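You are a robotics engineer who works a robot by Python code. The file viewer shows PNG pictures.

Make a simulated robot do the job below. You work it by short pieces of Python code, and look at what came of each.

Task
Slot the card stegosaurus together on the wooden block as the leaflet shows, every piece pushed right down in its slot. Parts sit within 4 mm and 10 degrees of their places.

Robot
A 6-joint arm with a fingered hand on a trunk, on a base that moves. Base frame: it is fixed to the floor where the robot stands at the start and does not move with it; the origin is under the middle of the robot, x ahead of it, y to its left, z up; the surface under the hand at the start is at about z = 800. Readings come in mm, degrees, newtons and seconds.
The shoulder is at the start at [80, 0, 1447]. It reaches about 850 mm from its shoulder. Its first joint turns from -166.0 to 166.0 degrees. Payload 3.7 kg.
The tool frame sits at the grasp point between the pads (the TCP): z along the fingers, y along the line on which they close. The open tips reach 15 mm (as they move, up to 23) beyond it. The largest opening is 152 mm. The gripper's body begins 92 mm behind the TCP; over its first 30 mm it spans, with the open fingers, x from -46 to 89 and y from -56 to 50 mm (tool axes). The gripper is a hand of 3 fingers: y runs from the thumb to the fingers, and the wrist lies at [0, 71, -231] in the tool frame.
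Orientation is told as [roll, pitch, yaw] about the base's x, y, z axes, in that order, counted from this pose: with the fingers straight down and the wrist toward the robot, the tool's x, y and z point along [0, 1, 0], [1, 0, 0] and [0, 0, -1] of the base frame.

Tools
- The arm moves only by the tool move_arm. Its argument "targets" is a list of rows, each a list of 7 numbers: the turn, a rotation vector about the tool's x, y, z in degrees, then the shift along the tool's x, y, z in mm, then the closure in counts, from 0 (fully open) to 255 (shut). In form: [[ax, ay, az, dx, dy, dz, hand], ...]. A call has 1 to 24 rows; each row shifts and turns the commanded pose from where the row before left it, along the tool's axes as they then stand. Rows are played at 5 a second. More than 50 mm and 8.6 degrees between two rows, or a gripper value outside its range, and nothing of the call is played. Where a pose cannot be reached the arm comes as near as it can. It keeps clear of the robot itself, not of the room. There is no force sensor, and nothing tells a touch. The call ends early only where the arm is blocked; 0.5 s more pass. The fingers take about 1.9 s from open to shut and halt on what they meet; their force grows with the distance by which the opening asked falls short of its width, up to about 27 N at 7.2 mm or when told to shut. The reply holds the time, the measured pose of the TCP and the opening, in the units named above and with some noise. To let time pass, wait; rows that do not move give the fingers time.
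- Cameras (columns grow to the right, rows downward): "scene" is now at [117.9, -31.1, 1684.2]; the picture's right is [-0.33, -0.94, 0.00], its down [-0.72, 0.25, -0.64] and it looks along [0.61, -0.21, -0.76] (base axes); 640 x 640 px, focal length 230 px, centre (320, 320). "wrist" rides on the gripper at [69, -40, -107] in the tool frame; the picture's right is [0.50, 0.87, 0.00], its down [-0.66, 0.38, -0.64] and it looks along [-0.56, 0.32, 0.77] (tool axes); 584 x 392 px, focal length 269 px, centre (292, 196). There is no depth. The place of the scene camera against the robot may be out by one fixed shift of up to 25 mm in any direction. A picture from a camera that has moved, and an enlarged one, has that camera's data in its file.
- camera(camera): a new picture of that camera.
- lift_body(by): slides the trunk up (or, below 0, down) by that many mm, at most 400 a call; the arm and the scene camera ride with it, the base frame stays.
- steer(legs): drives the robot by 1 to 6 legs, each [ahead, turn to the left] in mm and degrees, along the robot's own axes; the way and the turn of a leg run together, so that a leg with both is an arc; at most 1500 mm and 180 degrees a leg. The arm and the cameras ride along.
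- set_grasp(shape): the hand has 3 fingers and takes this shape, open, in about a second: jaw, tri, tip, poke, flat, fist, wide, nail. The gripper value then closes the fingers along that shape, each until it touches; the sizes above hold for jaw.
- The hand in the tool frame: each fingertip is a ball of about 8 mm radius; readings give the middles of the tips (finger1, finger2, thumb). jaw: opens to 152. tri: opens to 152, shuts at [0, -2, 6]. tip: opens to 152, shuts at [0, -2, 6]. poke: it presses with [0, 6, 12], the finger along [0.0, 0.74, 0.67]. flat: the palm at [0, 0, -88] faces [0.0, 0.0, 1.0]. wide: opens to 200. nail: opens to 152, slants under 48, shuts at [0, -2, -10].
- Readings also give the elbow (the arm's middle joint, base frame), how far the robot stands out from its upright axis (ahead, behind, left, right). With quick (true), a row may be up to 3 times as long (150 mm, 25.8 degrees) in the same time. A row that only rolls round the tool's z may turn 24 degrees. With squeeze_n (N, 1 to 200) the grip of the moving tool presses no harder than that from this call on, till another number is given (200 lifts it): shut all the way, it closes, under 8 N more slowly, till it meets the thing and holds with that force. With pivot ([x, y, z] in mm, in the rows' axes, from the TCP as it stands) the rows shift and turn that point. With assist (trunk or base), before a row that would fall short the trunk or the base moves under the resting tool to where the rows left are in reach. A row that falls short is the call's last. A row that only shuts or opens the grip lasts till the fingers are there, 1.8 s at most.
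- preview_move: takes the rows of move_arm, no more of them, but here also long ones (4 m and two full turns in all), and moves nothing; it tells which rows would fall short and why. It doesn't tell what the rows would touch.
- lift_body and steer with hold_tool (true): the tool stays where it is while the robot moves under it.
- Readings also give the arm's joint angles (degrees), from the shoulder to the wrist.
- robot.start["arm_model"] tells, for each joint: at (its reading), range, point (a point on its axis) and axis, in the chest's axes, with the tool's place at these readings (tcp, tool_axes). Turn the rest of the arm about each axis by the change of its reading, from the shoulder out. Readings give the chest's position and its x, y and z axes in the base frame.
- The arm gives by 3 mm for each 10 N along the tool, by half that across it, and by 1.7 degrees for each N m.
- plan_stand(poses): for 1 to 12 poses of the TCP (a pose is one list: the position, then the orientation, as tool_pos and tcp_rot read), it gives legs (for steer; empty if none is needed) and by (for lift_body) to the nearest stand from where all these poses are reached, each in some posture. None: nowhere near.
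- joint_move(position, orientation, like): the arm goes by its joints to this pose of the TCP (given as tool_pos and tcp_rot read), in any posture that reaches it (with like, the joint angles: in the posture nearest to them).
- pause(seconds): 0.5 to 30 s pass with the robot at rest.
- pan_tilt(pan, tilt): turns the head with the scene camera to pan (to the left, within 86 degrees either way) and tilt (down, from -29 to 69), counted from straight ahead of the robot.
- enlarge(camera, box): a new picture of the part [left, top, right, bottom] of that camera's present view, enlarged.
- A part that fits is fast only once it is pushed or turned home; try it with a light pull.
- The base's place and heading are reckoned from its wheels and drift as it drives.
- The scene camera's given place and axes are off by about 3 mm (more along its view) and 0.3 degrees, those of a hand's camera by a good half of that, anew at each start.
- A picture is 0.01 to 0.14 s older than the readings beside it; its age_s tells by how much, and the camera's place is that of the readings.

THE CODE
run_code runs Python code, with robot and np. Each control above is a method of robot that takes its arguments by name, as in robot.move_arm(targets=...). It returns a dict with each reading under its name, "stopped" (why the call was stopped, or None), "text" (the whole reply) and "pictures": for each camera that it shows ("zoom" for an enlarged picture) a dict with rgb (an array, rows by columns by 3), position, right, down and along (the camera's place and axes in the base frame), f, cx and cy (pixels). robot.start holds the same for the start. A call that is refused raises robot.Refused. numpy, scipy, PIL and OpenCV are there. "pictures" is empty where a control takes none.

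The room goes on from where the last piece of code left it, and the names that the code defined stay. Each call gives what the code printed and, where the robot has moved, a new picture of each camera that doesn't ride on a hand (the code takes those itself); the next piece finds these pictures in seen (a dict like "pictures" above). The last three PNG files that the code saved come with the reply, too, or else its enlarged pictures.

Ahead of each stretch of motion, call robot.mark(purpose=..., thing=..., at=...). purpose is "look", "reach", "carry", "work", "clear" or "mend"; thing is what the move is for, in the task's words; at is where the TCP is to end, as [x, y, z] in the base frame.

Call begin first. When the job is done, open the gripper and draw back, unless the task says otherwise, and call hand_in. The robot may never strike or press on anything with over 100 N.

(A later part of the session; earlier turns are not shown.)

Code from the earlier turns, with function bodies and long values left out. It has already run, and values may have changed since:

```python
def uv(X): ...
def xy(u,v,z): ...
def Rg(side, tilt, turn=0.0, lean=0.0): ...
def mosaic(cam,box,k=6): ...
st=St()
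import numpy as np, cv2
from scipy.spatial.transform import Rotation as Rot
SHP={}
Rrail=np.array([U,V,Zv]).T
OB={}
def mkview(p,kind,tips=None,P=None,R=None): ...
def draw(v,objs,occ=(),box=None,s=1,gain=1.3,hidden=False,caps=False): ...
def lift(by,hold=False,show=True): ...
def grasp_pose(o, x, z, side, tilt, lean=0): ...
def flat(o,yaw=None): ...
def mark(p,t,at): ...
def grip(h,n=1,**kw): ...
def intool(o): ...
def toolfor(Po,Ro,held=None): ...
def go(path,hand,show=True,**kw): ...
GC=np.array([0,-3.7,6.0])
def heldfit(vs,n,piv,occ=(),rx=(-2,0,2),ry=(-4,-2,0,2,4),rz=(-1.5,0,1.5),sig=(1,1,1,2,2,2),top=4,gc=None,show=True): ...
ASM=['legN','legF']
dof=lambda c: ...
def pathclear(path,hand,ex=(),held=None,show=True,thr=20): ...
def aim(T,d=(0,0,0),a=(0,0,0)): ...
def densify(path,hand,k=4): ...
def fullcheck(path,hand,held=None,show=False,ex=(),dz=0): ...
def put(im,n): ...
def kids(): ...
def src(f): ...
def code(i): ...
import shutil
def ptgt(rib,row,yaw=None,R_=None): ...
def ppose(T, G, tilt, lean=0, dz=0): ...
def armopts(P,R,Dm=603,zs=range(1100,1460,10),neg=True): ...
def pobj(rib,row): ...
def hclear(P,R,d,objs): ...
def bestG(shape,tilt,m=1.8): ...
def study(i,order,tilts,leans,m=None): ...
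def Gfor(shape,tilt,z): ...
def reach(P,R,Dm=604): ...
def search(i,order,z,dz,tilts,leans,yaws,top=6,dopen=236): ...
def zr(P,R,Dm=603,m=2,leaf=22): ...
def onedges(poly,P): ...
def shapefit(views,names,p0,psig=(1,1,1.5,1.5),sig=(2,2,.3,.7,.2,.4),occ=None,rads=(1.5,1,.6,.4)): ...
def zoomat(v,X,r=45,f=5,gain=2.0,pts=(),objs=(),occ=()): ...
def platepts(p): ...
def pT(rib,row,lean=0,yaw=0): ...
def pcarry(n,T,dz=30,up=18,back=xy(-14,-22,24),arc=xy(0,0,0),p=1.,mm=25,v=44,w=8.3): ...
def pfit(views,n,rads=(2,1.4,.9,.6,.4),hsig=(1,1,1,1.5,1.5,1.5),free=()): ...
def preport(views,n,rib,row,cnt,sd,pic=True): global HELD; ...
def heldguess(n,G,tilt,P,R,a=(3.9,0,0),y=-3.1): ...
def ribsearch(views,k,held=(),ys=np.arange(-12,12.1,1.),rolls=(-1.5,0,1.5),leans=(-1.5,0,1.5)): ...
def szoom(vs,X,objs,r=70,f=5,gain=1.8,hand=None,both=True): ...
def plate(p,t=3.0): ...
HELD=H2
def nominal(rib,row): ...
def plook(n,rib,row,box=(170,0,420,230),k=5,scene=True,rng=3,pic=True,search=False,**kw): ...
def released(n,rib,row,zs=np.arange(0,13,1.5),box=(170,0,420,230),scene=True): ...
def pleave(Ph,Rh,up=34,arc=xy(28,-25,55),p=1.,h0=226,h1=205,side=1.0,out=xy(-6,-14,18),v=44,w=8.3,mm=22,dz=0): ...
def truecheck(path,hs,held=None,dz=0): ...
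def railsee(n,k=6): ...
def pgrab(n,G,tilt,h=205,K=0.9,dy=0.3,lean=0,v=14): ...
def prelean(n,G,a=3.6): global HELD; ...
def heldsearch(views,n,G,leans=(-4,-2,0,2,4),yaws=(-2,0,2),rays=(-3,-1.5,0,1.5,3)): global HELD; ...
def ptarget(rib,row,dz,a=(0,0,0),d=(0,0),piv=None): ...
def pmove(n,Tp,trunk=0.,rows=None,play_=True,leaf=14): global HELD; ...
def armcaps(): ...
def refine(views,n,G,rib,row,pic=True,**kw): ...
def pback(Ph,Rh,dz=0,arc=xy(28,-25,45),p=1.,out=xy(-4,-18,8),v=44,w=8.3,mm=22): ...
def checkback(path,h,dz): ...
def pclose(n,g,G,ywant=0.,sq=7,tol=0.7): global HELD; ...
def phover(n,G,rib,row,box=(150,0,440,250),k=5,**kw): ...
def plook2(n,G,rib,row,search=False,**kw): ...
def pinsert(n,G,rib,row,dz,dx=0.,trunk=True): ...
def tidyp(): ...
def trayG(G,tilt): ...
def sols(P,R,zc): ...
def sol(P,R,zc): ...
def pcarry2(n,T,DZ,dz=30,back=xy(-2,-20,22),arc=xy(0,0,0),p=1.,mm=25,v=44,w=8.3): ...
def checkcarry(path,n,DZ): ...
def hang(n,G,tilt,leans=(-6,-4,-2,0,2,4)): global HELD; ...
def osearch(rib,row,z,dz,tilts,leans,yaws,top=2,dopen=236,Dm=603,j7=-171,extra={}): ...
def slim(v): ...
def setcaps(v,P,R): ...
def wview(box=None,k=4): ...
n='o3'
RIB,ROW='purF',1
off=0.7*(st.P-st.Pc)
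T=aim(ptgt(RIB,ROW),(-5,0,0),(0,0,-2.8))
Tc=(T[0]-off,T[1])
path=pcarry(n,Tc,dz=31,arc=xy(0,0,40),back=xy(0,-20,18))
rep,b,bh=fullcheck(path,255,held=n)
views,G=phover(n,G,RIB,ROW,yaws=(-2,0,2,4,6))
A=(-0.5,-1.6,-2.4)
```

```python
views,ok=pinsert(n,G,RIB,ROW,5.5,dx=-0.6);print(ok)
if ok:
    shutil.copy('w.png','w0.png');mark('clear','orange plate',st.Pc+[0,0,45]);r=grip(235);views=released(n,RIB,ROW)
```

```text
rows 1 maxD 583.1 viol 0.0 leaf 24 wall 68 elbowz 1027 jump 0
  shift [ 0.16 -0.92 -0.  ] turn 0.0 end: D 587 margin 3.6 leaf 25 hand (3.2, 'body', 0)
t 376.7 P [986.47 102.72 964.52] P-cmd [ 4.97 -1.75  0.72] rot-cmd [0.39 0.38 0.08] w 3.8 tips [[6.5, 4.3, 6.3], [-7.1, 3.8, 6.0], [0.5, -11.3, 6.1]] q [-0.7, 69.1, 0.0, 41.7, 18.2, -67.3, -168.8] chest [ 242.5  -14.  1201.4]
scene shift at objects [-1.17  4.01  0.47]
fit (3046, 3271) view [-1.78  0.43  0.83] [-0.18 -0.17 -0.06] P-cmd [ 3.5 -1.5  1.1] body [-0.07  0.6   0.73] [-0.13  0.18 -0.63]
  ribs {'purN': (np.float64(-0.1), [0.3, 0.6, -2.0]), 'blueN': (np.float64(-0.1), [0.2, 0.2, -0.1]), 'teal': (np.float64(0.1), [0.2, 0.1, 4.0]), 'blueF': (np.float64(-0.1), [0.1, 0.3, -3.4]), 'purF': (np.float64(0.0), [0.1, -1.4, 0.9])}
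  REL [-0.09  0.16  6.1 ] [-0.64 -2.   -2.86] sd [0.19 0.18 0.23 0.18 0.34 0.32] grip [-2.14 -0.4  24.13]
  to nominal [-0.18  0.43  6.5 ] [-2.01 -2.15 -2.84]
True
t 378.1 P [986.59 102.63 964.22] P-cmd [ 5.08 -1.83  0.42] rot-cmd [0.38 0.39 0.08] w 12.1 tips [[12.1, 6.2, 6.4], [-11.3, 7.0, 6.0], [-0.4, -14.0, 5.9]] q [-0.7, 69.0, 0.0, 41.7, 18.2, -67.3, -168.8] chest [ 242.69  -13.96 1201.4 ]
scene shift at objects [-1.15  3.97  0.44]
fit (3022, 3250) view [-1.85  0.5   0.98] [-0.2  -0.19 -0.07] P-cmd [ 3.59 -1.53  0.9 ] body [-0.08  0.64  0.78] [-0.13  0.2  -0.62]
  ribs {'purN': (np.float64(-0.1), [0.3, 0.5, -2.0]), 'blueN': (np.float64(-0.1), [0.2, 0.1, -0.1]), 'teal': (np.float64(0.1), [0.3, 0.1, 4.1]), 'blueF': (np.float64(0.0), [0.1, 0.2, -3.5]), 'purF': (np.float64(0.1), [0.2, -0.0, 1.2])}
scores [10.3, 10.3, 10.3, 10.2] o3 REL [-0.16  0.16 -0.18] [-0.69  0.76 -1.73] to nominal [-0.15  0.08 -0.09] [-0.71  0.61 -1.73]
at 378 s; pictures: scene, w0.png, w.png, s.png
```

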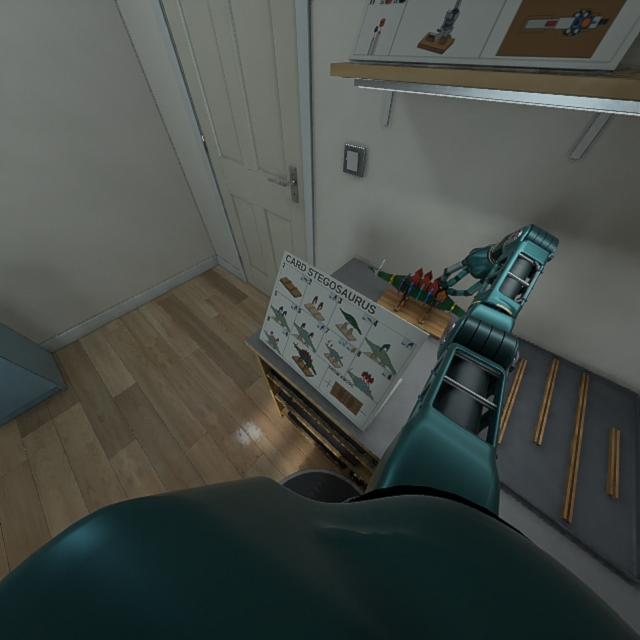

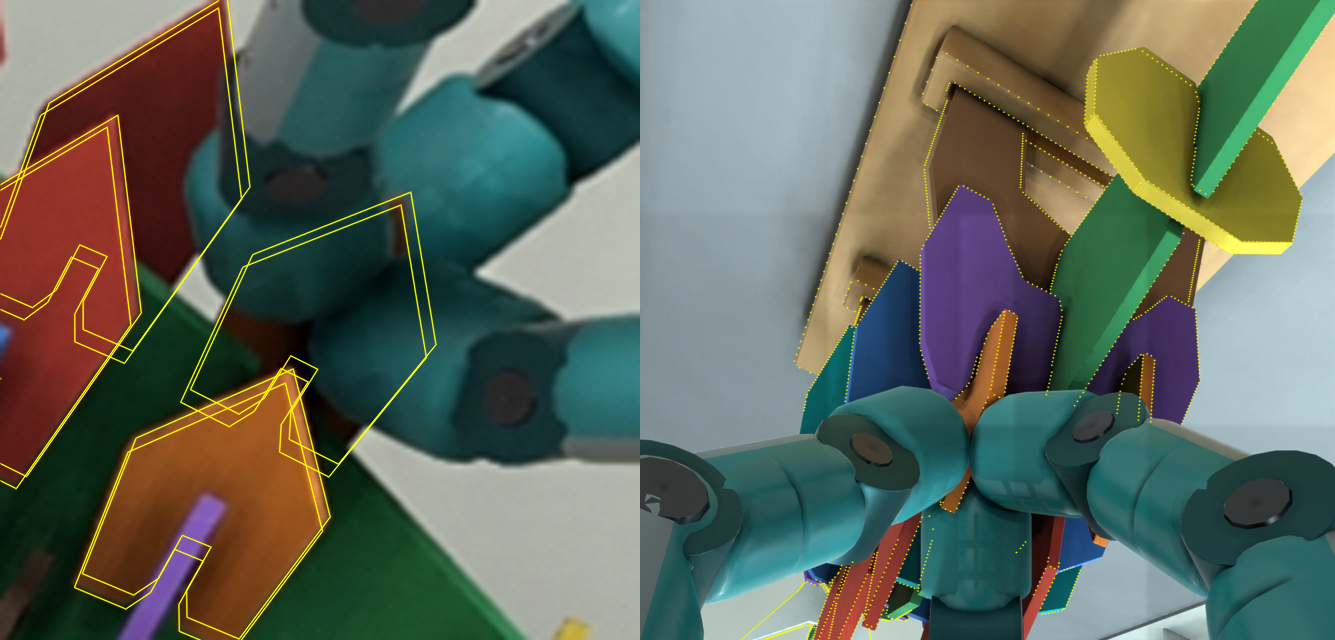

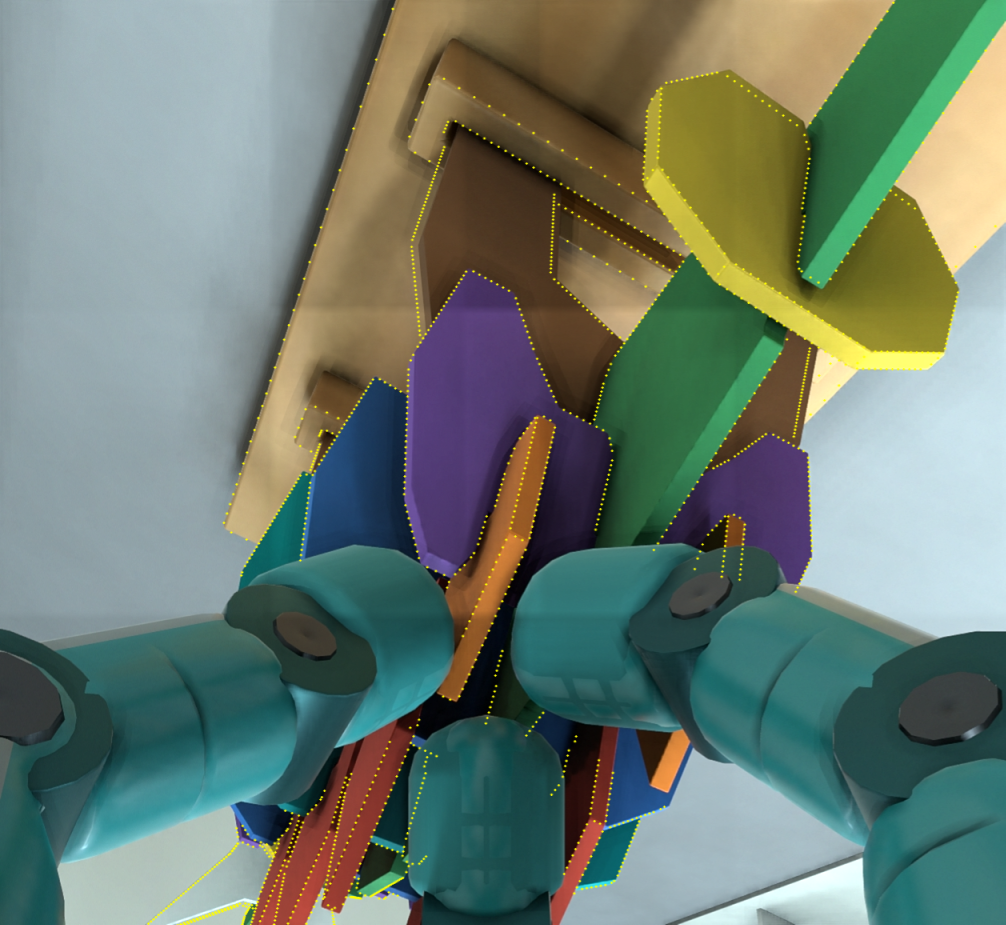

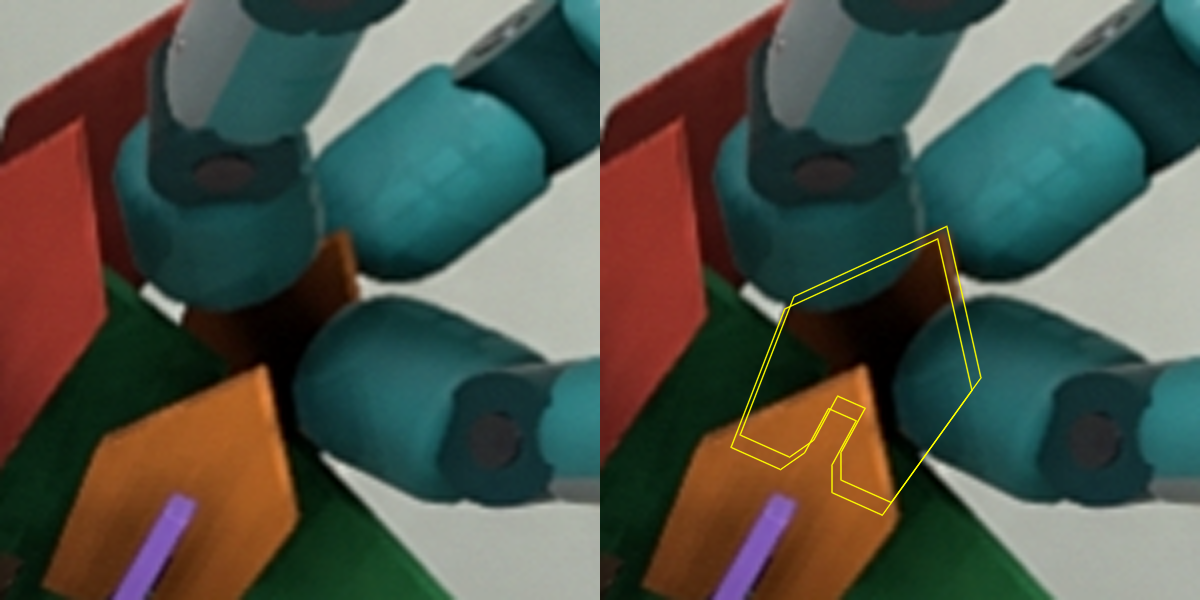

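```python
tidyp();objs={k:OB[k] for k in ASM}
def bestzc(P,R,leaf=22):
    c=[(s[0],zc,s) for zc in range(1170,1300,6) for s in [sol(P,R,zc)] if s[1]>=leaf]
    return min(c) if c else None
def parts(P,R,d,keys=('body','r1','r4','r2','purN')):
    return {k:hclear(P,R,d,{k:objs[k]})[0] for k in keys}
T0=ptgt('purN',1)
for t in (-4,0,4,8,12):
    m,x=Gfor(SHP['orange'],t,24.3)
    for y in (0,4,8):
        for lean in np.arange(2,12,.5):
            P,R=ppose(aim(T0,a=(0,0,y)),(x,24.3),t,lean,9.5);b=bestzc(P,R)
            if b and b[0]<=603.5: print('tilt',t,'yaw',y,'lean',lean,'trunk',b[1],b[2][:3],parts(P,R,8),parts(P,R,dof(237),('body','r1','r4')));break
```

```text
tilt -4 yaw 0 lean 9.5 trunk 1194 (np.float64(601.8), 23, np.float64(-155.9)) {'body': 1.6, 'r1': -0.0, 'r4': 3.3, 'r2': 20.6, 'purN': 9.1} {'body': -0.2, 'r1': -3.5, 'r4': 3.5}
tilt -4 yaw 4 lean 8.5 trunk 1194 (np.float64(602.0), 24, np.float64(-161.2)) {'body': 1.7, 'r1': 0.3, 'r4': 2.1, 'r2': 19.7, 'purN': 9.0} {'body': -0.3, 'r1': -2.6, 'r4': 2.0}
tilt -4 yaw 8 lean 7.5 trunk 1188 (np.float64(603.0), 24, np.float64(-166.5)) {'body': 2.1, 'r1': 1.5, 'r4': 0.8, 'r2': 19.5, 'purN': 9.0} {'body': -0.1, 'r1': -0.5, 'r4': 0.5}
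tilt 0 yaw 0 lean 7.5 trunk 1182 (np.float64(603.5), 23, np.float64(-157.3)) {'body': 1.5, 'r1': -1.6, 'r4': 2.4, 'r2': 17.6, 'purN': 10.0} {'body': -0.7, 'r1': -4.3, 'r4': 2.5}
tilt 0 yaw 4 lean 7.0 trunk 1182 (np.float64(603.3), 22, np.float64(-162.5)) {'body': 1.5, 'r1': -0.5, 'r4': 1.2, 'r2': 17.0, 'purN': 9.8} {'body': -0.8, 'r1': -2.4, 'r4': 1.2}
tilt 0 yaw 8 lean 7.0 trunk 1200 (np.float64(601.7), 23, np.float64(-167.6)) {'body': 1.5, 'r1': 1.0, 'r4': 0.2, 'r2': 16.3, 'purN': 9.6} {'body': -0.9, 'r1': -0.3, 'r4': -0.0}
tilt 4 yaw 0 lean 6.5 trunk 1200 (np.float64(602.1), 24, np.float64(-158.2)) {'body': 1.0, 'r1': -2.7, 'r4': 1.7, 'r2': 14.3, 'purN': 10.0} {'body': -1.5, 'r1': -4.3, 'r4': 1.9}
tilt 4 yaw 4 lean 6.0 trunk 1188 (np.float64(603.2), 23, np.float64(-163.5)) {'body': 1.2, 'r1': -0.4, 'r4': 0.6, 'r2': 14.1, 'purN': 10.4} {'body': -1.5, 'r1': -1.6, 'r4': 0.6}
tilt 4 yaw 8 lean 6.0 trunk 1194 (np.float64(603.0), 23, np.float64(-168.7)) {'body': 1.3, 'r1': 1.9, 'r4': -0.4, 'r2': 13.2, 'purN': 10.3} {'body': -1.5, 'r1': 1.0, 'r4': -0.6}
tilt 8 yaw 0 lean 5.0 trunk 1188 (np.float64(603.2), 22, np.float64(-159.4)) {'body': 0.9, 'r1': -2.0, 'r4': 0.9, 'r2': 11.5, 'purN': 9.9} {'body': -2.0, 'r1': -3.0, 'r4': 1.2}
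tilt 8 yaw 4 lean 5.5 trunk 1206 (np.float64(601.9), 24, np.float64(-164.4)) {'body': 0.8, 'r1': -0.0, 'r4': 0.0, 'r2': 9.4, 'purN': 10.1} {'body': -2.2, 'r1': -0.7, 'r4': 0.2}
tilt 8 yaw 8 lean 5.5 trunk 1200 (np.float64(602.9), 24, np.float64(-169.7)) {'body': 0.8, 'r1': 2.6, 'r4': -1.0, 'r2': 8.3, 'purN': 10.4} {'body': -2.1, 'r1': 1.9, 'r4': -1.0}
tilt 12 yaw 0 lean 4.0 trunk 1200 (np.float64(603.1), 24, np.float64(-160.2)) {'body': 0.6, 'r1': -1.1, 'r4': 0.5, 'r2': 6.4, 'purN': 9.5} {'body': -2.6, 'r1': -1.9, 'r4': 0.8}
tilt 12 yaw 4 lean 4.5 trunk 1200 (np.float64(603.0), 23, np.float64(-165.5)) {'body': 0.6, 'r1': 1.2, 'r4': -0.4, 'r2': 4.8, 'purN': 9.7} {'body': -2.8, 'r1': 0.4, 'r4': -0.2}
tilt 12 yaw 8 lean 5.0 trunk 1200 (np.float64(603.4), 23, np.float64(-170.9)) {'body': 0.6, 'r1': 3.4, 'r4': -1.3, 'r2': 4.0, 'purN': 9.9} {'body': -2.8, 'r1': 2.8, 'r4': -1.2}
at 378 s; pictures: none, as the robot has not moved
```

```python
n='o2';o=OB[n];o.P=xy(930,-108.8,814);RIB,ROW='purN',1;TILT=9;G=(-2.3,25.5)
Pg,Rg_=grasp_pose(flat(o),*G,1,TILT);Ph=Pg+xy(-2,0,29)-0.7*(st.P-st.Pc)
path,hs=pleave(Ph,Rg_,arc=xy(0,0,38),out=xy(-1,-16,8),up=28,h0=231,side=.5,p=1.1);rep,b,bh=truecheck(path,hs);print(np.round(rep[:,5]),hs,sol(Pg,Rg_,st.chest[2]))
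p,h=densify(path,hs);b2,_=pathclear(p[12:],h[12:],thr=40)
assert rep[:,5].min()>22 and rep[:,4].max()==0 and all(c[0]>14 for c in b2.values())
mark('reach','orange plate',Pg)
r=go(path,hs)
g=railsee(n)
g=pgrab(n,G,TILT,dy=0)
```

```text
rows 15 maxD 581.5 viol 0.0 leaf 22 wall 68 elbowz 963 jump 6
  hand {'o3': (1.7, 0, 60), 'r6': (3.2, 0, 30), 'body': (6.5, 0, 0), 'o4': (8.2, 0, 0), 'r3': (9.5, 0, 31), 'purF': (9.6, 0, 0), 'blueF': (12.9, 0, 30)} | piece 
[22. 32. 35. 36. 37. 38. 39. 40. 41. 42. 43. 44. 45. 46. 46.] [231, 231, 205, 205, 205, 205, 205, 205, 205, 205, 205, 205, 205, 205, 205] (np.float64(582.9), 47, np.float64(-94.6), 46)
  hand {} | piece 
t 381.6 P [ 928.23 -106.37  873.06] P-cmd [ 5.99 -2.34 -0.74] rot-cmd [0.3  0.61 0.  ] w 29.8 tips [[20.5, 11.2, 6.3], [-20.4, 11.4, 5.7], [0.1, -23.2, 6.1]] q [3.6, 59.6, 0.0, 47.4, -39.5, -95.0, -97.4] chest [ 242.69  -13.96 1201.4 ]
o2 [ 929.55 -109.79  813.03] rot [-0.05  0.07 -0.21] sd [0.51 0.22 0.77 0.16 0.18 0.25] [(0, 101, 107)]
grip point [-0.5  -0.3  54.07] P-cmd [ 5.99 -2.34 -0.74]
  rows 3 maxD 577.2 viol 0.0 leaf 46 wall 138 elbowz 953 jump 1
  hand {'o2': (9.4, 2, 60)} | piece 
o2 [ 930.26 -108.39  812.76] rot [-0.12  0.12 -0.1 ] sd [0.55 0.24 0.65 0.16 0.19 0.25] [(0, 103, 106)]
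grip point [-1.81 -0.68 24.41] P-cmd [ 6.69 -1.37 -1.99]
at 383 s; pictures: scene, w.png
```

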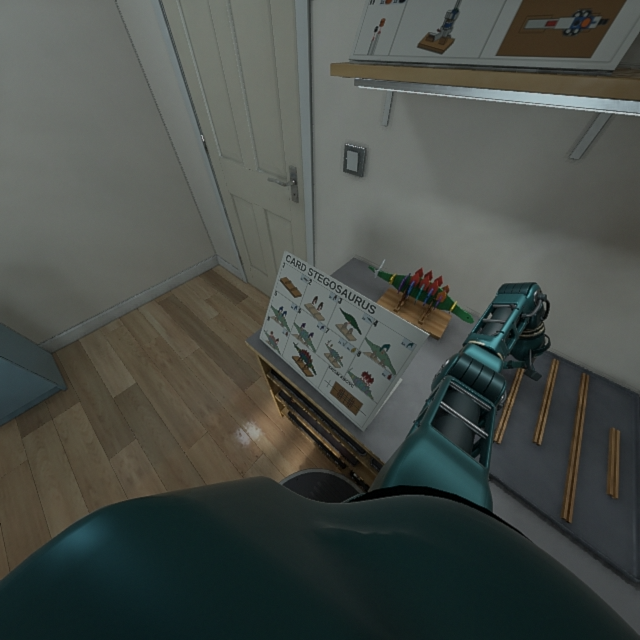

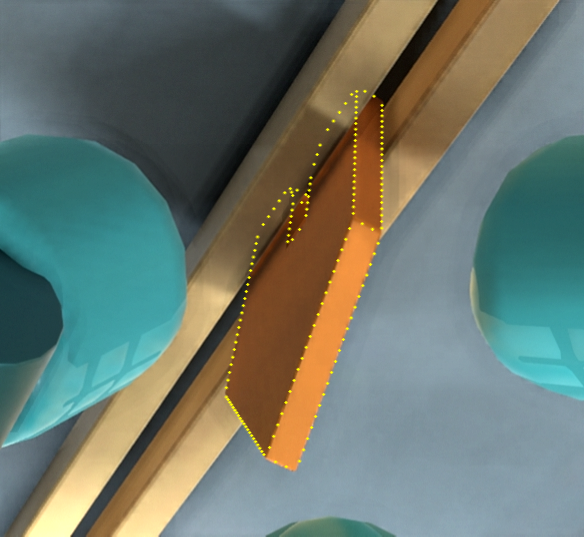

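```python
G=pclose(n,g,(-2.3,25.3),ywant=-0.6,tol=0.45);print(G)
```

```text
trim [-0.49  0.    0.89]
t 384.4 P [ 927.1  -106.12  845.24] P-cmd [ 6.67 -2.15 -0.77] rot-cmd [0.26 0.67 0.15] w 2.4 tips [[8.0, 5.2, 5.7], [-8.2, 5.5, 6.5], [0.0, -8.8, 7.1]] q [3.7, 57.8, 0.0, 45.1, -39.3, -91.9, -94.9] chest [ 242.71  -14.05 1201.4 ]
scores [3.75, 3.02, 2.6] grip in tool [-0.06 -2.14  5.95] turned [-2.36 -0.04 -2.23]
grip point [-2.29 -1.56 25.17] [-2.48  0.08 -2.33]
(np.float64(-0.8956039856606988), np.float64(23.49463320084925))
at 384 s; pictures: scene, w.png
```

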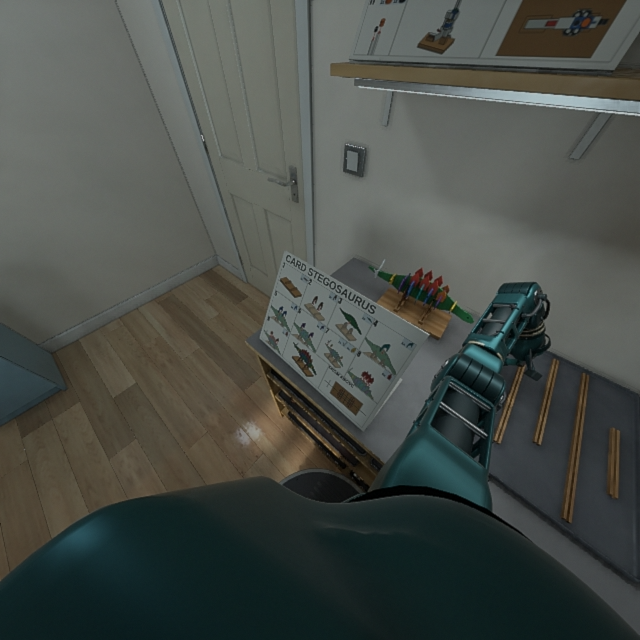

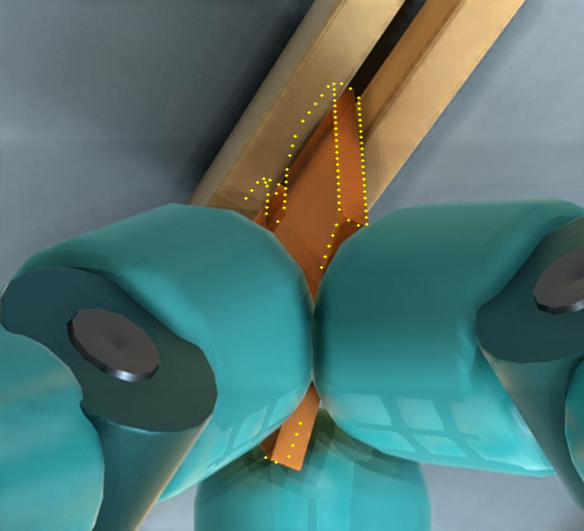

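```python
T=aim(ptgt(RIB,ROW),(0,0,0),(-5.5,0,2))
mark('carry','orange plate',toolfor(*T)[0]+[0,0,9])
lift(62)
def hang(n,G,tilt,leans=(-10,-8,-6,-4,-2,0,2,4),yaws=(-8,-6,-4,-2,0,2,4),y=-2.6):
    global HELD
    o=OB[n];v=wview([235,75,345,215],6);st.P,st.R=v['TP'].copy(),v['TR'].copy();heldguess(n,G,tilt,st.P,st.R,(0,0,0),y)
    heldfit([v],n,G,occ=[],rx=leans,ry=(-3,0),rz=yaws,sig=(.6,1,.6,2,1.5,2),top=6,gc=(0,y,6),show=False);HELD=intool(o)
    print('grip',o.R.T@(st.P+st.R@GC-o.P),'turned',np.degrees(Rot.from_matrix((st.R@Rg(1,tilt).T@Rrail).T@o.R).as_rotvec()),st.r['fingertips']);put(draw(v,[o],[],gain=1.6),'w.png')
G=(-1.2,24.);hang(n,G,TILT)
```

```text
t 385.7 P [ 926.17 -104.53  907.78] P-cmd [ 5.74 -0.55 -0.23] rot-cmd [0.3  0.66 0.14] w 3.2 tips [[8.0, 5.2, 5.7], [-9.4, 5.5, 5.0], [0.3, -9.0, 5.6]] q [3.7, 57.9, 0.0, 45.6, -39.3, -92.3, -95.2] chest [ 242.09  -13.98 1260.5 ]
grip [-1.32 -2.1  23.94] turned [-4.59 -2.83 -1.13] [[8.0, 5.2, 5.7], [-9.4, 5.5, 5.0], [0.3, -9.0, 5.6]]
at 386 s; pictures: scene, w.png
```

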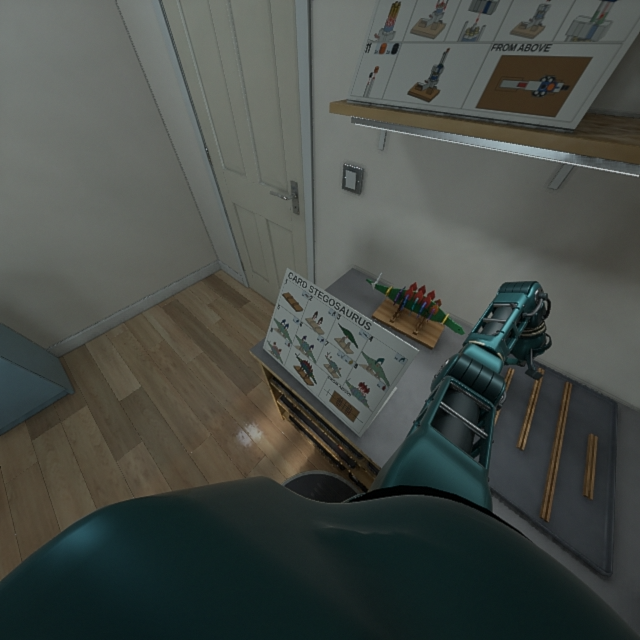

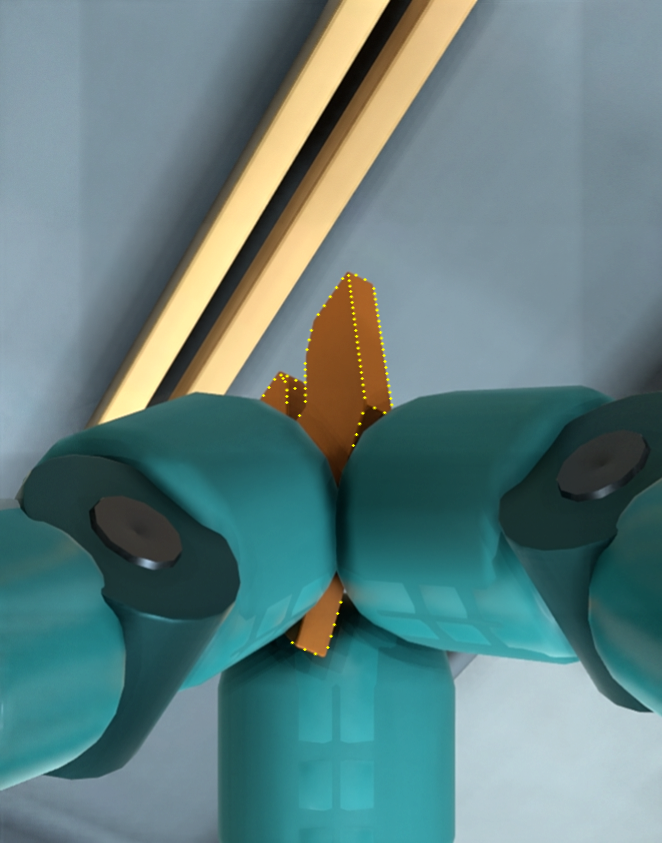

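```python
RIB,ROW='purN',-1;G=(-1.3,23.9)
for l in (-2,-3,-4.5,-6):
    for y in (-3,0):
        P,R=toolfor(*ptarget(RIB,ROW,7,(l,-1,y)));print(l,y,[(zc,sol(P,R,zc)[:3]) for zc in (1240,1260,1280)],parts(P,R,9.8,('body','r1','r4','purN')),parts(P,R,dof(235),('body','r1','r4','purN')))
```

```text
-2 -3 [(1240, (np.float64(608.2539468502117), 0, 0)), (1260, (np.float64(609.9814201127632), 0, 0)), (1280, (np.float64(612.3575768345702), 0, 0))] {'body': 2.3, 'r1': -1.4, 'r4': 12.0, 'purN': 6.6} {'body': 1.7, 'r1': -1.2, 'r4': 10.8, 'purN': 6.5}
-2 0 [(1240, (np.float64(608.784711542329), 0, 0)), (1260, (np.float64(610.5114264853588), 0, 0)), (1280, (np.float64(612.8862690015976), 0, 0))] {'body': 2.5, 'r1': -2.2, 'r4': 12.8, 'purN': 6.6} {'body': 2.0, 'r1': -2.1, 'r4': 11.7, 'purN': 6.5}
-3 -3 [(1240, (np.float64(604.0), 52, np.float64(-156.5))), (1260, (np.float64(605.8), 70, np.float64(-155.8))), (1280, (np.float64(608.2314458314837), 0, 0))] {'body': 2.5, 'r1': -1.1, 'r4': 12.5, 'purN': 6.8} {'body': 1.9, 'r1': -0.8, 'r4': 11.3, 'purN': 6.7}
-3 0 [(1240, (np.float64(604.5), 54, np.float64(-160.1))), (1260, (np.float64(606.3), 74, np.float64(-159.6))), (1280, (np.float64(608.7126414518632), 0, 0))] {'body': 2.7, 'r1': -1.9, 'r4': 13.3, 'purN': 6.8} {'body': 2.2, 'r1': -1.8, 'r4': 12.1, 'purN': 6.8}
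-4.5 -3 [(1240, (np.float64(597.7), 32, np.float64(-156.8))), (1260, (np.float64(599.6), 46, np.float64(-156.3))), (1280, (np.float64(602.1), 62, np.float64(-155.7)))] {'body': 2.9, 'r1': -0.7, 'r4': 13.2, 'purN': 7.1} {'body': 2.3, 'r1': -0.3, 'r4': 11.9, 'purN': 7.1}
-4.5 0 [(1240, (np.float64(598.2), 33, np.float64(-160.3))), (1260, (np.float64(600.0), 47, np.float64(-160.0))), (1280, (np.float64(602.5), 63, np.float64(-159.6)))] {'body': 3.1, 'r1': -1.5, 'r4': 13.9, 'purN': 7.1} {'body': 2.6, 'r1': -1.2, 'r4': 12.7, 'purN': 7.1}
-6 -3 [(1240, (np.float64(591.5), 21, np.float64(-156.9))), (1260, (np.float64(593.5), 33, np.float64(-156.5))), (1280, (np.float64(596.1), 46, np.float64(-155.9)))] {'body': 3.5, 'r1': -0.2, 'r4': 13.9, 'purN': 7.4} {'body': 2.8, 'r1': 0.2, 'r4': 12.6, 'purN': 7.4}
-6 0 [(1240, (np.float64(591.9), 21, np.float64(-160.4))), (1260, (np.float64(593.8), 33, np.float64(-160.1))), (1280, (np.float64(596.4), 47, np.float64(-159.7)))] {'body': 3.6, 'r1': -1.0, 'r4': 14.6, 'purN': 7.4} {'body': 3.0, 'r1': -0.7, 'r4': 13.3, 'purN': 7.4}
at 386 s; pictures: none, as the robot has not moved
```

```python
off=(st.P-st.Pc)*[.6,.6,0]
A=(-5,-1,-2.5);T=ptarget(RIB,ROW,0,A,d=(2.5,2));Tc=(T[0]-off,T[1])
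for arc,back,p_ in ((xy(15,0,45),xy(2,-6,42),1.),(xy(30,0,45),xy(4,-6,42),1.),(xy(30,-10,60),xy(4,-6,42),1.)):
    path=pcarry2(n,Tc,0,dz=36,arc=arc,back=back,p=p_,mm=18);rep,b,bh=checkcarry(path,n,0);print(np.round(rep[:,3]),[uv(p[0]).round().tolist() for p in path])
```

```text
rows 14 maxD 596.8 viol 0.0 leaf 38 wall 70 elbowz 1019 jump 6
  hand {'r1': (15.4, 55, 1)} | piece {'r2': (5.2, 40), 'r3': (5.6, 36), 'r1': (9.7, 54), 'purN': (11.5, 55), 'r6': (18.2, 34), 'body': (19.2, 55)}
[49. 44. 39. 38. 43. 51. 60. 65. 67. 67. 63. 58. 46. 41.] [ 944.  228.  994.  591.    0.   41.  103. 1087.  -20.   69.   40.   -8.  -69. -157.] shelf 39.41848566566023
[577. 580. 583. 587. 591. 594. 596. 597. 597. 595. 593. 590. 590. 591.] [[925.0, -94.0, 915.0], [933.0, -73.0, 929.0], [943.0, -43.0, 949.0], [951.0, -13.0, 968.0], [957.0, 17.0, 986.0], [961.0, 45.0, 1001.0], [963.0, 74.0, 1013.0], [963.0, 102.0, 1022.0], [961.0, 131.0, 1028.0], [958.0, 159.0, 1032.0], [953.0, 187.0, 1034.0], [947.0, 216.0, 1035.0], [944.0, 226.0, 1009.0], [944.0, 228.0, 994.0]]
  rows 14 maxD 611.8 viol 99.0 leaf 0 wall 0 elbowz 0 jump 30
  hand {'r1': (15.4, 55, 1)} | piece {'r6': (5.7, 34), 'r2': (9.1, 41), 'r1': (9.7, 54), 'purN': (11.5, 55), 'r5': (11.7, 38), 'r3': (12.1, 37), 'body': (19.2, 55), 'o3': (19.5, 30)}
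[49. 46. 45. 56. 78.  0.  0.  0.  0. 99. 78. 63. 47. 41.] [ 944.  228.  994.  591.    0.   41.  103. 1087.  -20.   69.   40.   -8.  -69. -157.] shelf 39.45535077185059
[579. 584. 591. 598. 605. 609. 612. 612. 610. 605. 600. 593. 591. 591.] [[926.0, -94.0, 915.0], [937.0, -73.0, 929.0], [951.0, -43.0, 949.0], [962.0, -13.0, 968.0], [971.0, 16.0, 985.0], [977.0, 45.0, 1000.0], [979.0, 74.0, 1012.0], [978.0, 102.0, 1022.0], [975.0, 130.0, 1028.0], [968.0, 159.0, 1032.0], [960.0, 187.0, 1034.0], [950.0, 216.0, 1035.0], [945.0, 226.0, 1009.0], [944.0, 228.0, 994.0]]
  rows 14 maxD 610.1 viol 99.0 leaf 0 wall 0 elbowz 0 jump 29
  hand {'r1': (15.4, 55, 1)} | piece {'r1': (9.7, 54), 'purN': (11.5, 55), 'r2': (14.2, 42), 'r6': (18.0, 35), 'r5': (19.2, 39), 'body': (19.2, 55), 'r3': (19.4, 38)}
[50. 47. 48. 60. 80.  0.  0.  0.  0. 96. 78. 63. 47. 41.] [ 944.  228.  994.  591.    0.   41.  103. 1087.  -20.   69.   40.   -8.  -69. -157.] shelf 31.178272768103625
[578. 583. 590. 597. 603. 608. 610. 610. 608. 604. 599. 592. 591. 591.] [[926.0, -95.0, 916.0], [937.0, -76.0, 933.0], [951.0, -48.0, 957.0], [962.0, -20.0, 979.0], [971.0, 7.0, 999.0], [977.0, 35.0, 1015.0], [979.0, 64.0, 1027.0], [978.0, 93.0, 1036.0], [974.0, 123.0, 1040.0], [968.0, 153.0, 1041.0], [960.0, 184.0, 1039.0], [950.0, 216.0, 1036.0], [945.0, 226.0, 1009.0], [944.0, 228.0, 994.0]]
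at 386 s; pictures: none, as the robot has not moved
```

```python
for arc,back,p_ in ((xy(-5,0,55),xy(-4,-8,38),1.),(xy(-12,0,55),xy(-8,-8,36),1.),(xy(0,0,62),xy(-4,-8,38),1.1),(xy(-8,0,62),xy(-8,-8,34),1.)):
    path=pcarry2(n,Tc,0,dz=36,arc=arc,back=back,p=p_,mm=18);rep,b,bh=checkcarry(path,n,0)
```

```text
rows 14 maxD 590.9 viol 0.0 leaf 23 wall 68 elbowz 1016 jump 7
  hand {'r1': (15.4, 55, 1)} | piece {'r1': (9.7, 54), 'r2': (10.9, 38), 'purN': (11.5, 55), 'r3': (13.4, 35), 'body': (19.2, 55)}
[48. 42. 35. 27. 23. 24. 27. 31. 36. 40. 43. 45. 42. 41.] [ 944.  228.  994.  591.    0.   41.  103. 1087.  -20.   69.   40.   -8.  -69. -157.] shelf 37.3708299075809
  rows 14 maxD 590.9 viol 0.0 leaf 16 wall 71 elbowz 1015 jump 7
  hand {'r1': (15.4, 55, 1)} | piece {'r1': (9.8, 54), 'purN': (11.5, 55), 'r2': (15.7, 38), 'r3': (18.9, 34), 'body': (19.2, 55)}
[48. 41. 33. 25. 18. 16. 17. 21. 26. 31. 35. 39. 40. 41.] [ 944.  228.  994.  591.    0.   41.  103. 1087.  -20.   69.   40.   -8.  -69. -157.] shelf 39.590343819311045
  rows 14 maxD 590.9 viol 0.0 leaf 28 wall 60 elbowz 1017 jump 7
  hand {'r1': (15.4, 55, 1)} | piece {'r1': (9.7, 54), 'purN': (11.5, 55), 'r2': (15.5, 39), 'r3': (18.9, 35), 'body': (19.2, 55)}
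[48. 42. 35. 29. 28. 31. 36. 42. 46. 48. 48. 46. 42. 41.] [ 944.  228.  994.  591.    0.   41.  103. 1087.  -20.   69.   40.   -8.  -69. -157.] shelf 29.391491575926466
  rows 14 maxD 590.9 viol 0.0 leaf 21 wall 66 elbowz 1016 jump 7
  hand {'r1': (15.4, 55, 1)} | piece {'r1': (9.8, 54), 'purN': (11.5, 55), 'r2': (15.7, 39), 'r3': (19.0, 35), 'body': (19.2, 55)}
[48. 42. 34. 26. 22. 21. 23. 27. 31. 35. 37. 39. 39. 41.] [ 944.  228.  994.  591.    0.   41.  103. 1087.  -20.   69.   40.   -8.  -69. -157.] shelf 35.12650839793881
at 386 s; pictures: none, as the robot has not moved
```

```python
path=pcarry2(n,Tc,0,dz=36,arc=xy(1,0,60),back=xy(-4,-8,37),p=1.1,mm=18);rep,b,bh=checkcarry(path,n,0)
assert rep[:,4].max()==0 and rep[:,5].min()>26 and all(c[0]>8 for c in bh.values())
mark('carry','orange plate',toolfor(*ptarget(RIB,ROW,8,A))[0])
r=go(path,255)
views,G=phover(n,G,RIB,ROW)
```

```text
rows 14 maxD 590.9 viol 0.0 leaf 28 wall 62 elbowz 1017 jump 6
  hand {'r1': (15.4, 55, 1)} | piece {'r1': (9.7, 54), 'purN': (11.5, 55), 'r2': (13.2, 39), 'r3': (16.3, 35), 'body': (19.2, 55)}
[48. 42. 35. 29. 28. 31. 36. 41. 46. 48. 47. 46. 42. 41.] [ 944.  228.  994.  591.    0.   41.  103. 1087.  -20.   69.   40.   -8.  -69. -157.] shelf 31.80261609744707
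t 389.0 P [946.5  224.35 998.39] P-cmd [ 2.86 -3.44  4.02] rot-cmd [ 0.52  0.74 -0.  ] w 3.4 tips [[8.2, 4.5, 5.5], [-9.4, 5.5, 5.0], [0.3, -9.0, 5.6]] q [-18.8, 70.4, 0.0, 37.9, -6.5, -68.7, -158.0] chest [ 242.09  -13.98 1260.5 ]
scene shift at objects [-1.88  3.56  0.75]
held scores [13.6, 13.5, 13.5, 13.5, 13.5, 13.5] grip [-1.85 -2.36 24.36] turned [-5.61 -3.72 -1.25]
fit (1712, 1809) view [-2.33  0.64 -0.19] [ 0.11 -0.45 -0.12] P-cmd [ 1.44 -2.53  3.65] body [-0.15  1.01  0.08] [-0.34  0.09 -0.63]
  ribs {'purN': (np.float64(-0.0), [0.5, 0.0, -2.3]), 'blueN': (np.float64(0.3), [0.4, 0.2, -0.1]), 'teal': (np.float64(0.1), [0.2, 0.1, 3.5]), 'blueF': (np.float64(0.1), [0.1, 0.2, -3.5]), 'purF': (np.float64(0.1), [0.2, -0.0, 1.0])}
  REL [ 1.63  2.93 40.06] [-5.02 -2.46 -2.67] sd [0.24 0.35 0.28 0.26 0.33 0.41] grip [-1.59 -2.18 24.06]
  to nominal [ 2.2   3.02 40.06] [-4.97 -2.94 -2.7 ]
at 389 s; pictures: scene, w.png
```

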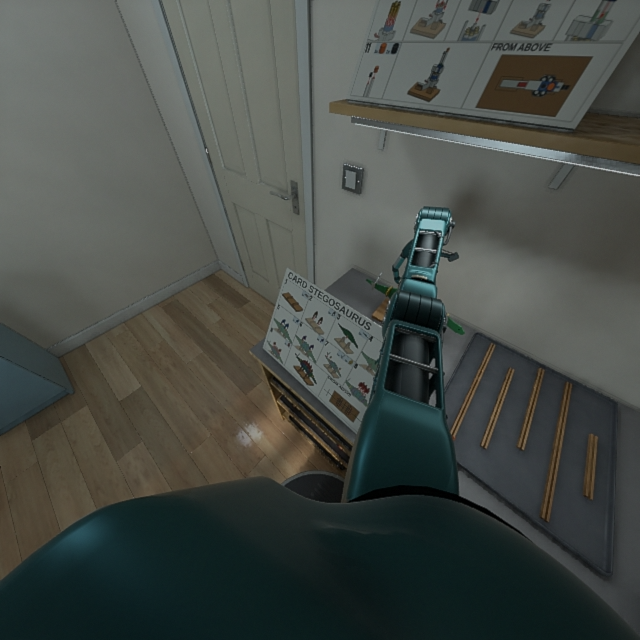

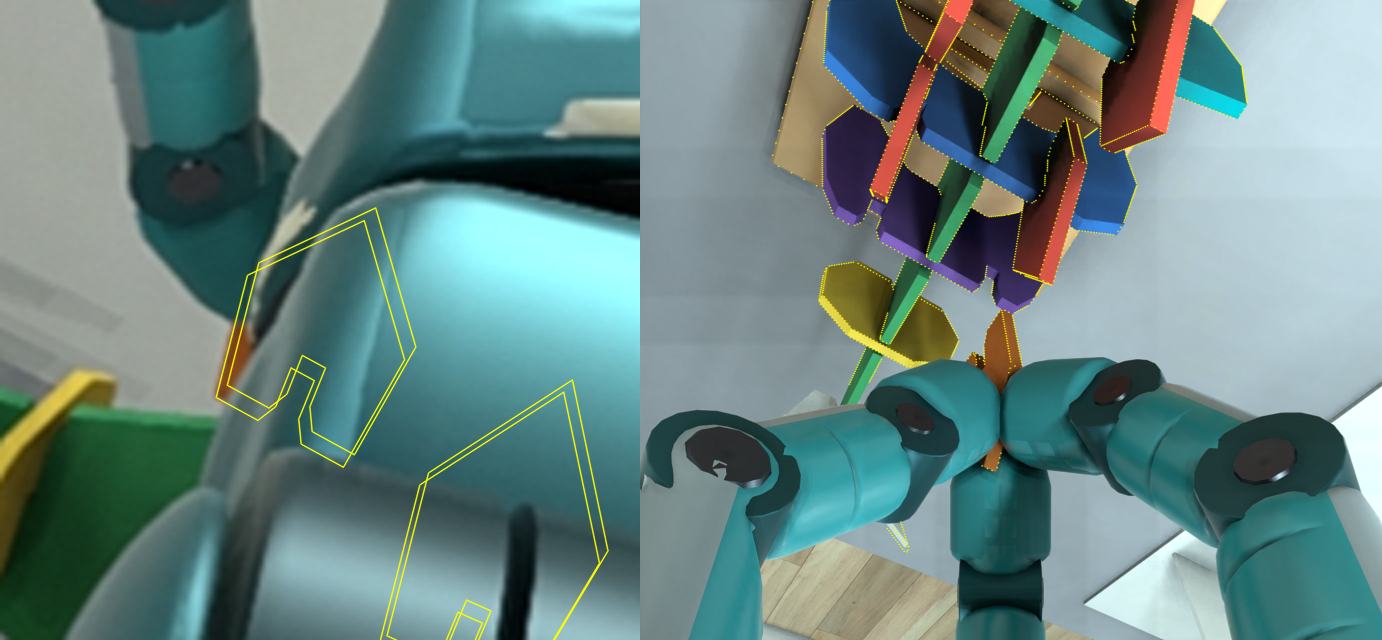

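```python
A=(-5.3,-1.3,-2.7)
pmove(n,ptarget(RIB,ROW,8,A),trunk=7,play_=False)
P,R=toolfor(*ptarget(RIB,ROW,8,A));print(parts(P,R,9.8,('body','r1','r4','purN')),parts(P,R,dof(235),('body','r1','r4','purN')))
pmove(n,ptarget(RIB,ROW,15,A,d=(0.3,0.3)))
views=plook2(n,G,RIB,ROW)
```

```text
rows 7 maxD 596.1 viol 0.0 leaf 41 wall 101 elbowz 1084 jump 1
  shift [  3.    -0.65 -25.01] turn 1.2 end: D 596 margin 15.1 leaf 36 hand (0.2, 'r1', 0)
{'body': 3.9, 'r1': -0.2, 'r4': 13.7, 'purN': 8.2} {'body': 3.1, 'r1': 0.5, 'r4': 12.4, 'purN': 8.2}
  rows 7 maxD 595.8 viol 0.0 leaf 40 wall 101 elbowz 1084 jump 1
  shift [  2.66  -0.41 -25.01] turn 1.2 end: D 596 margin 15.1 leaf 41 hand (3.1, 'r1', 0)
t 390.9 P [952.07 225.63 972.32] P-cmd [ 5.77 -1.75  2.96] rot-cmd [0.69 0.55 0.11] w 3.8 tips [[6.0, 3.3, 4.2], [-9.4, 5.5, 5.0], [-0.1, -7.3, 4.9]] q [-19.1, 70.9, 0.0, 31.0, -8.0, -62.4, -157.0] chest [ 240.96  -12.99 1260.8 ]
scene shift at objects [2.24 2.55 4.62]
fit (256, 356) view [-0.66 -1.76  1.19] [ 0.04 -0.04 -0.05] P-cmd [ 3.91 -4.69  4.62] body [0.92 0.44 0.08] [-0.39  0.16 -0.78]
  ribs {'purN': (np.float64(-0.1), [0.5, 0.1, -2.7]), 'blueN': (np.float64(0.3), [0.3, 0.3, 0.2]), 'teal': (np.float64(0.1), [0.1, -0.1, 3.3]), 'blueF': (np.float64(0.1), [0.1, 0.2, -3.4]), 'purF': (np.float64(0.1), [0.2, -0.0, 1.0])}
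  REL [-4.75 -1.1  16.4 ] [-5.06 -1.41 -2.37] sd [0.4 0.4 0.4 0.4 0.4 0.4] grip [-0.01 -2.23 23.65]
  to nominal [-3.9  -1.04 16.34] [-4.94 -1.92 -2.39]
at 392 s; pictures: scene, w.png
```

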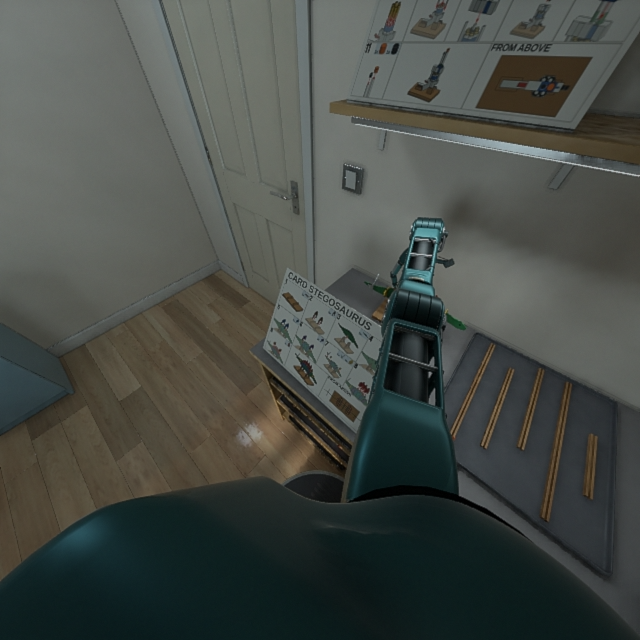

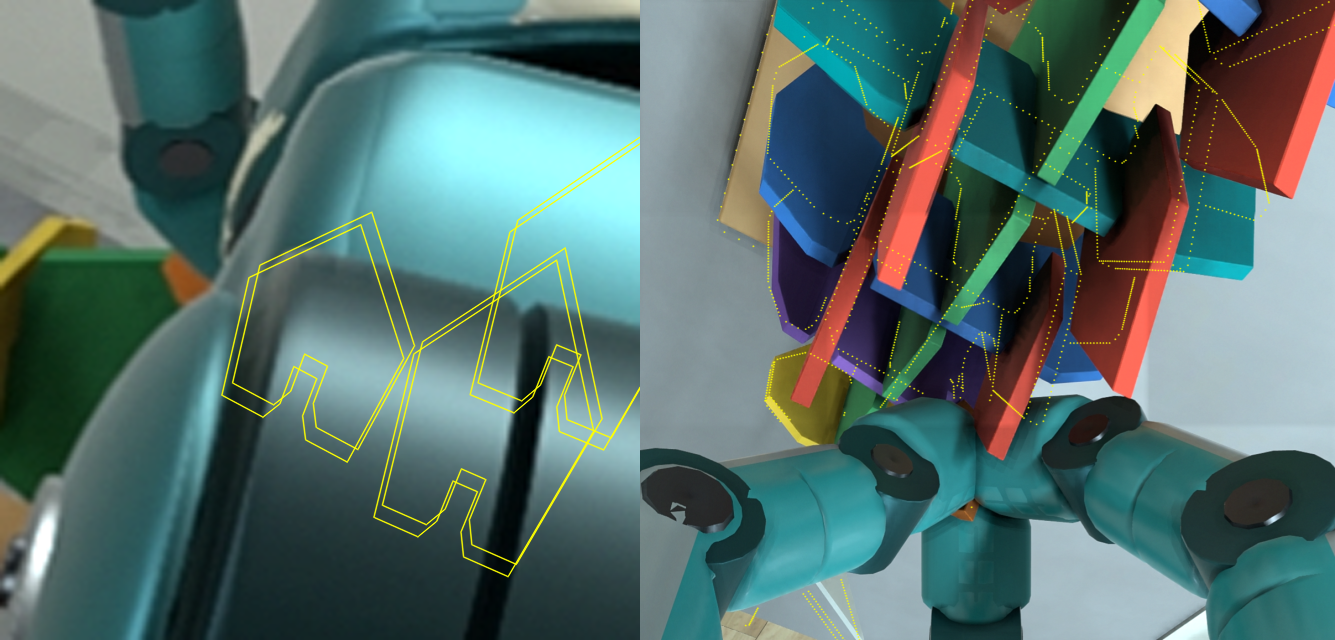

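```python
vw=wview([100,0,484,260],4);put(draw(vw,[],gain=1.6),'w.png')
vs_=mkview(mosaic('scene',[345,245,480,360],6),'scene');put(draw(vs_,[],gain=1.7),'s.png');print(st.r['text'])
```

```text
t: 390.9
tool_pos: [976.6, 21.0, 972.2]
tcp_rot: [-7.0, -0.2, 169.0]
width: 3.8
shape: jaw
fingertips: [[6.0, 3.3, 4.2], [-9.4, 5.5, 5.0], [-0.1, -7.3, 4.9]]
joint angles: [-19.1, 70.9, 0.0, 31.0, -8.0, -62.4, -157.0]
elbow: [642.2, -30.6, 1180.2]
joints allow a turn about the tool's z of: [10.0, -10.0]
trunk travel left (down, up): [-622.0, 218.0]
robot x, y, heading: [237.4, -61.6, -10.7]
stands out: [774.0, 268.0, 304.0, 304.0]
chest position: [233.1, -62.4, 1260.8]
chest axes: [[0.9824, -0.1866, 0.0006], [0.1866, 0.9824, 0.0001], [-0.0006, 0.0, 1.0]]
head pan, tilt: [40.0, 50.1]
at 392 s; pictures: w.png, s.png
```

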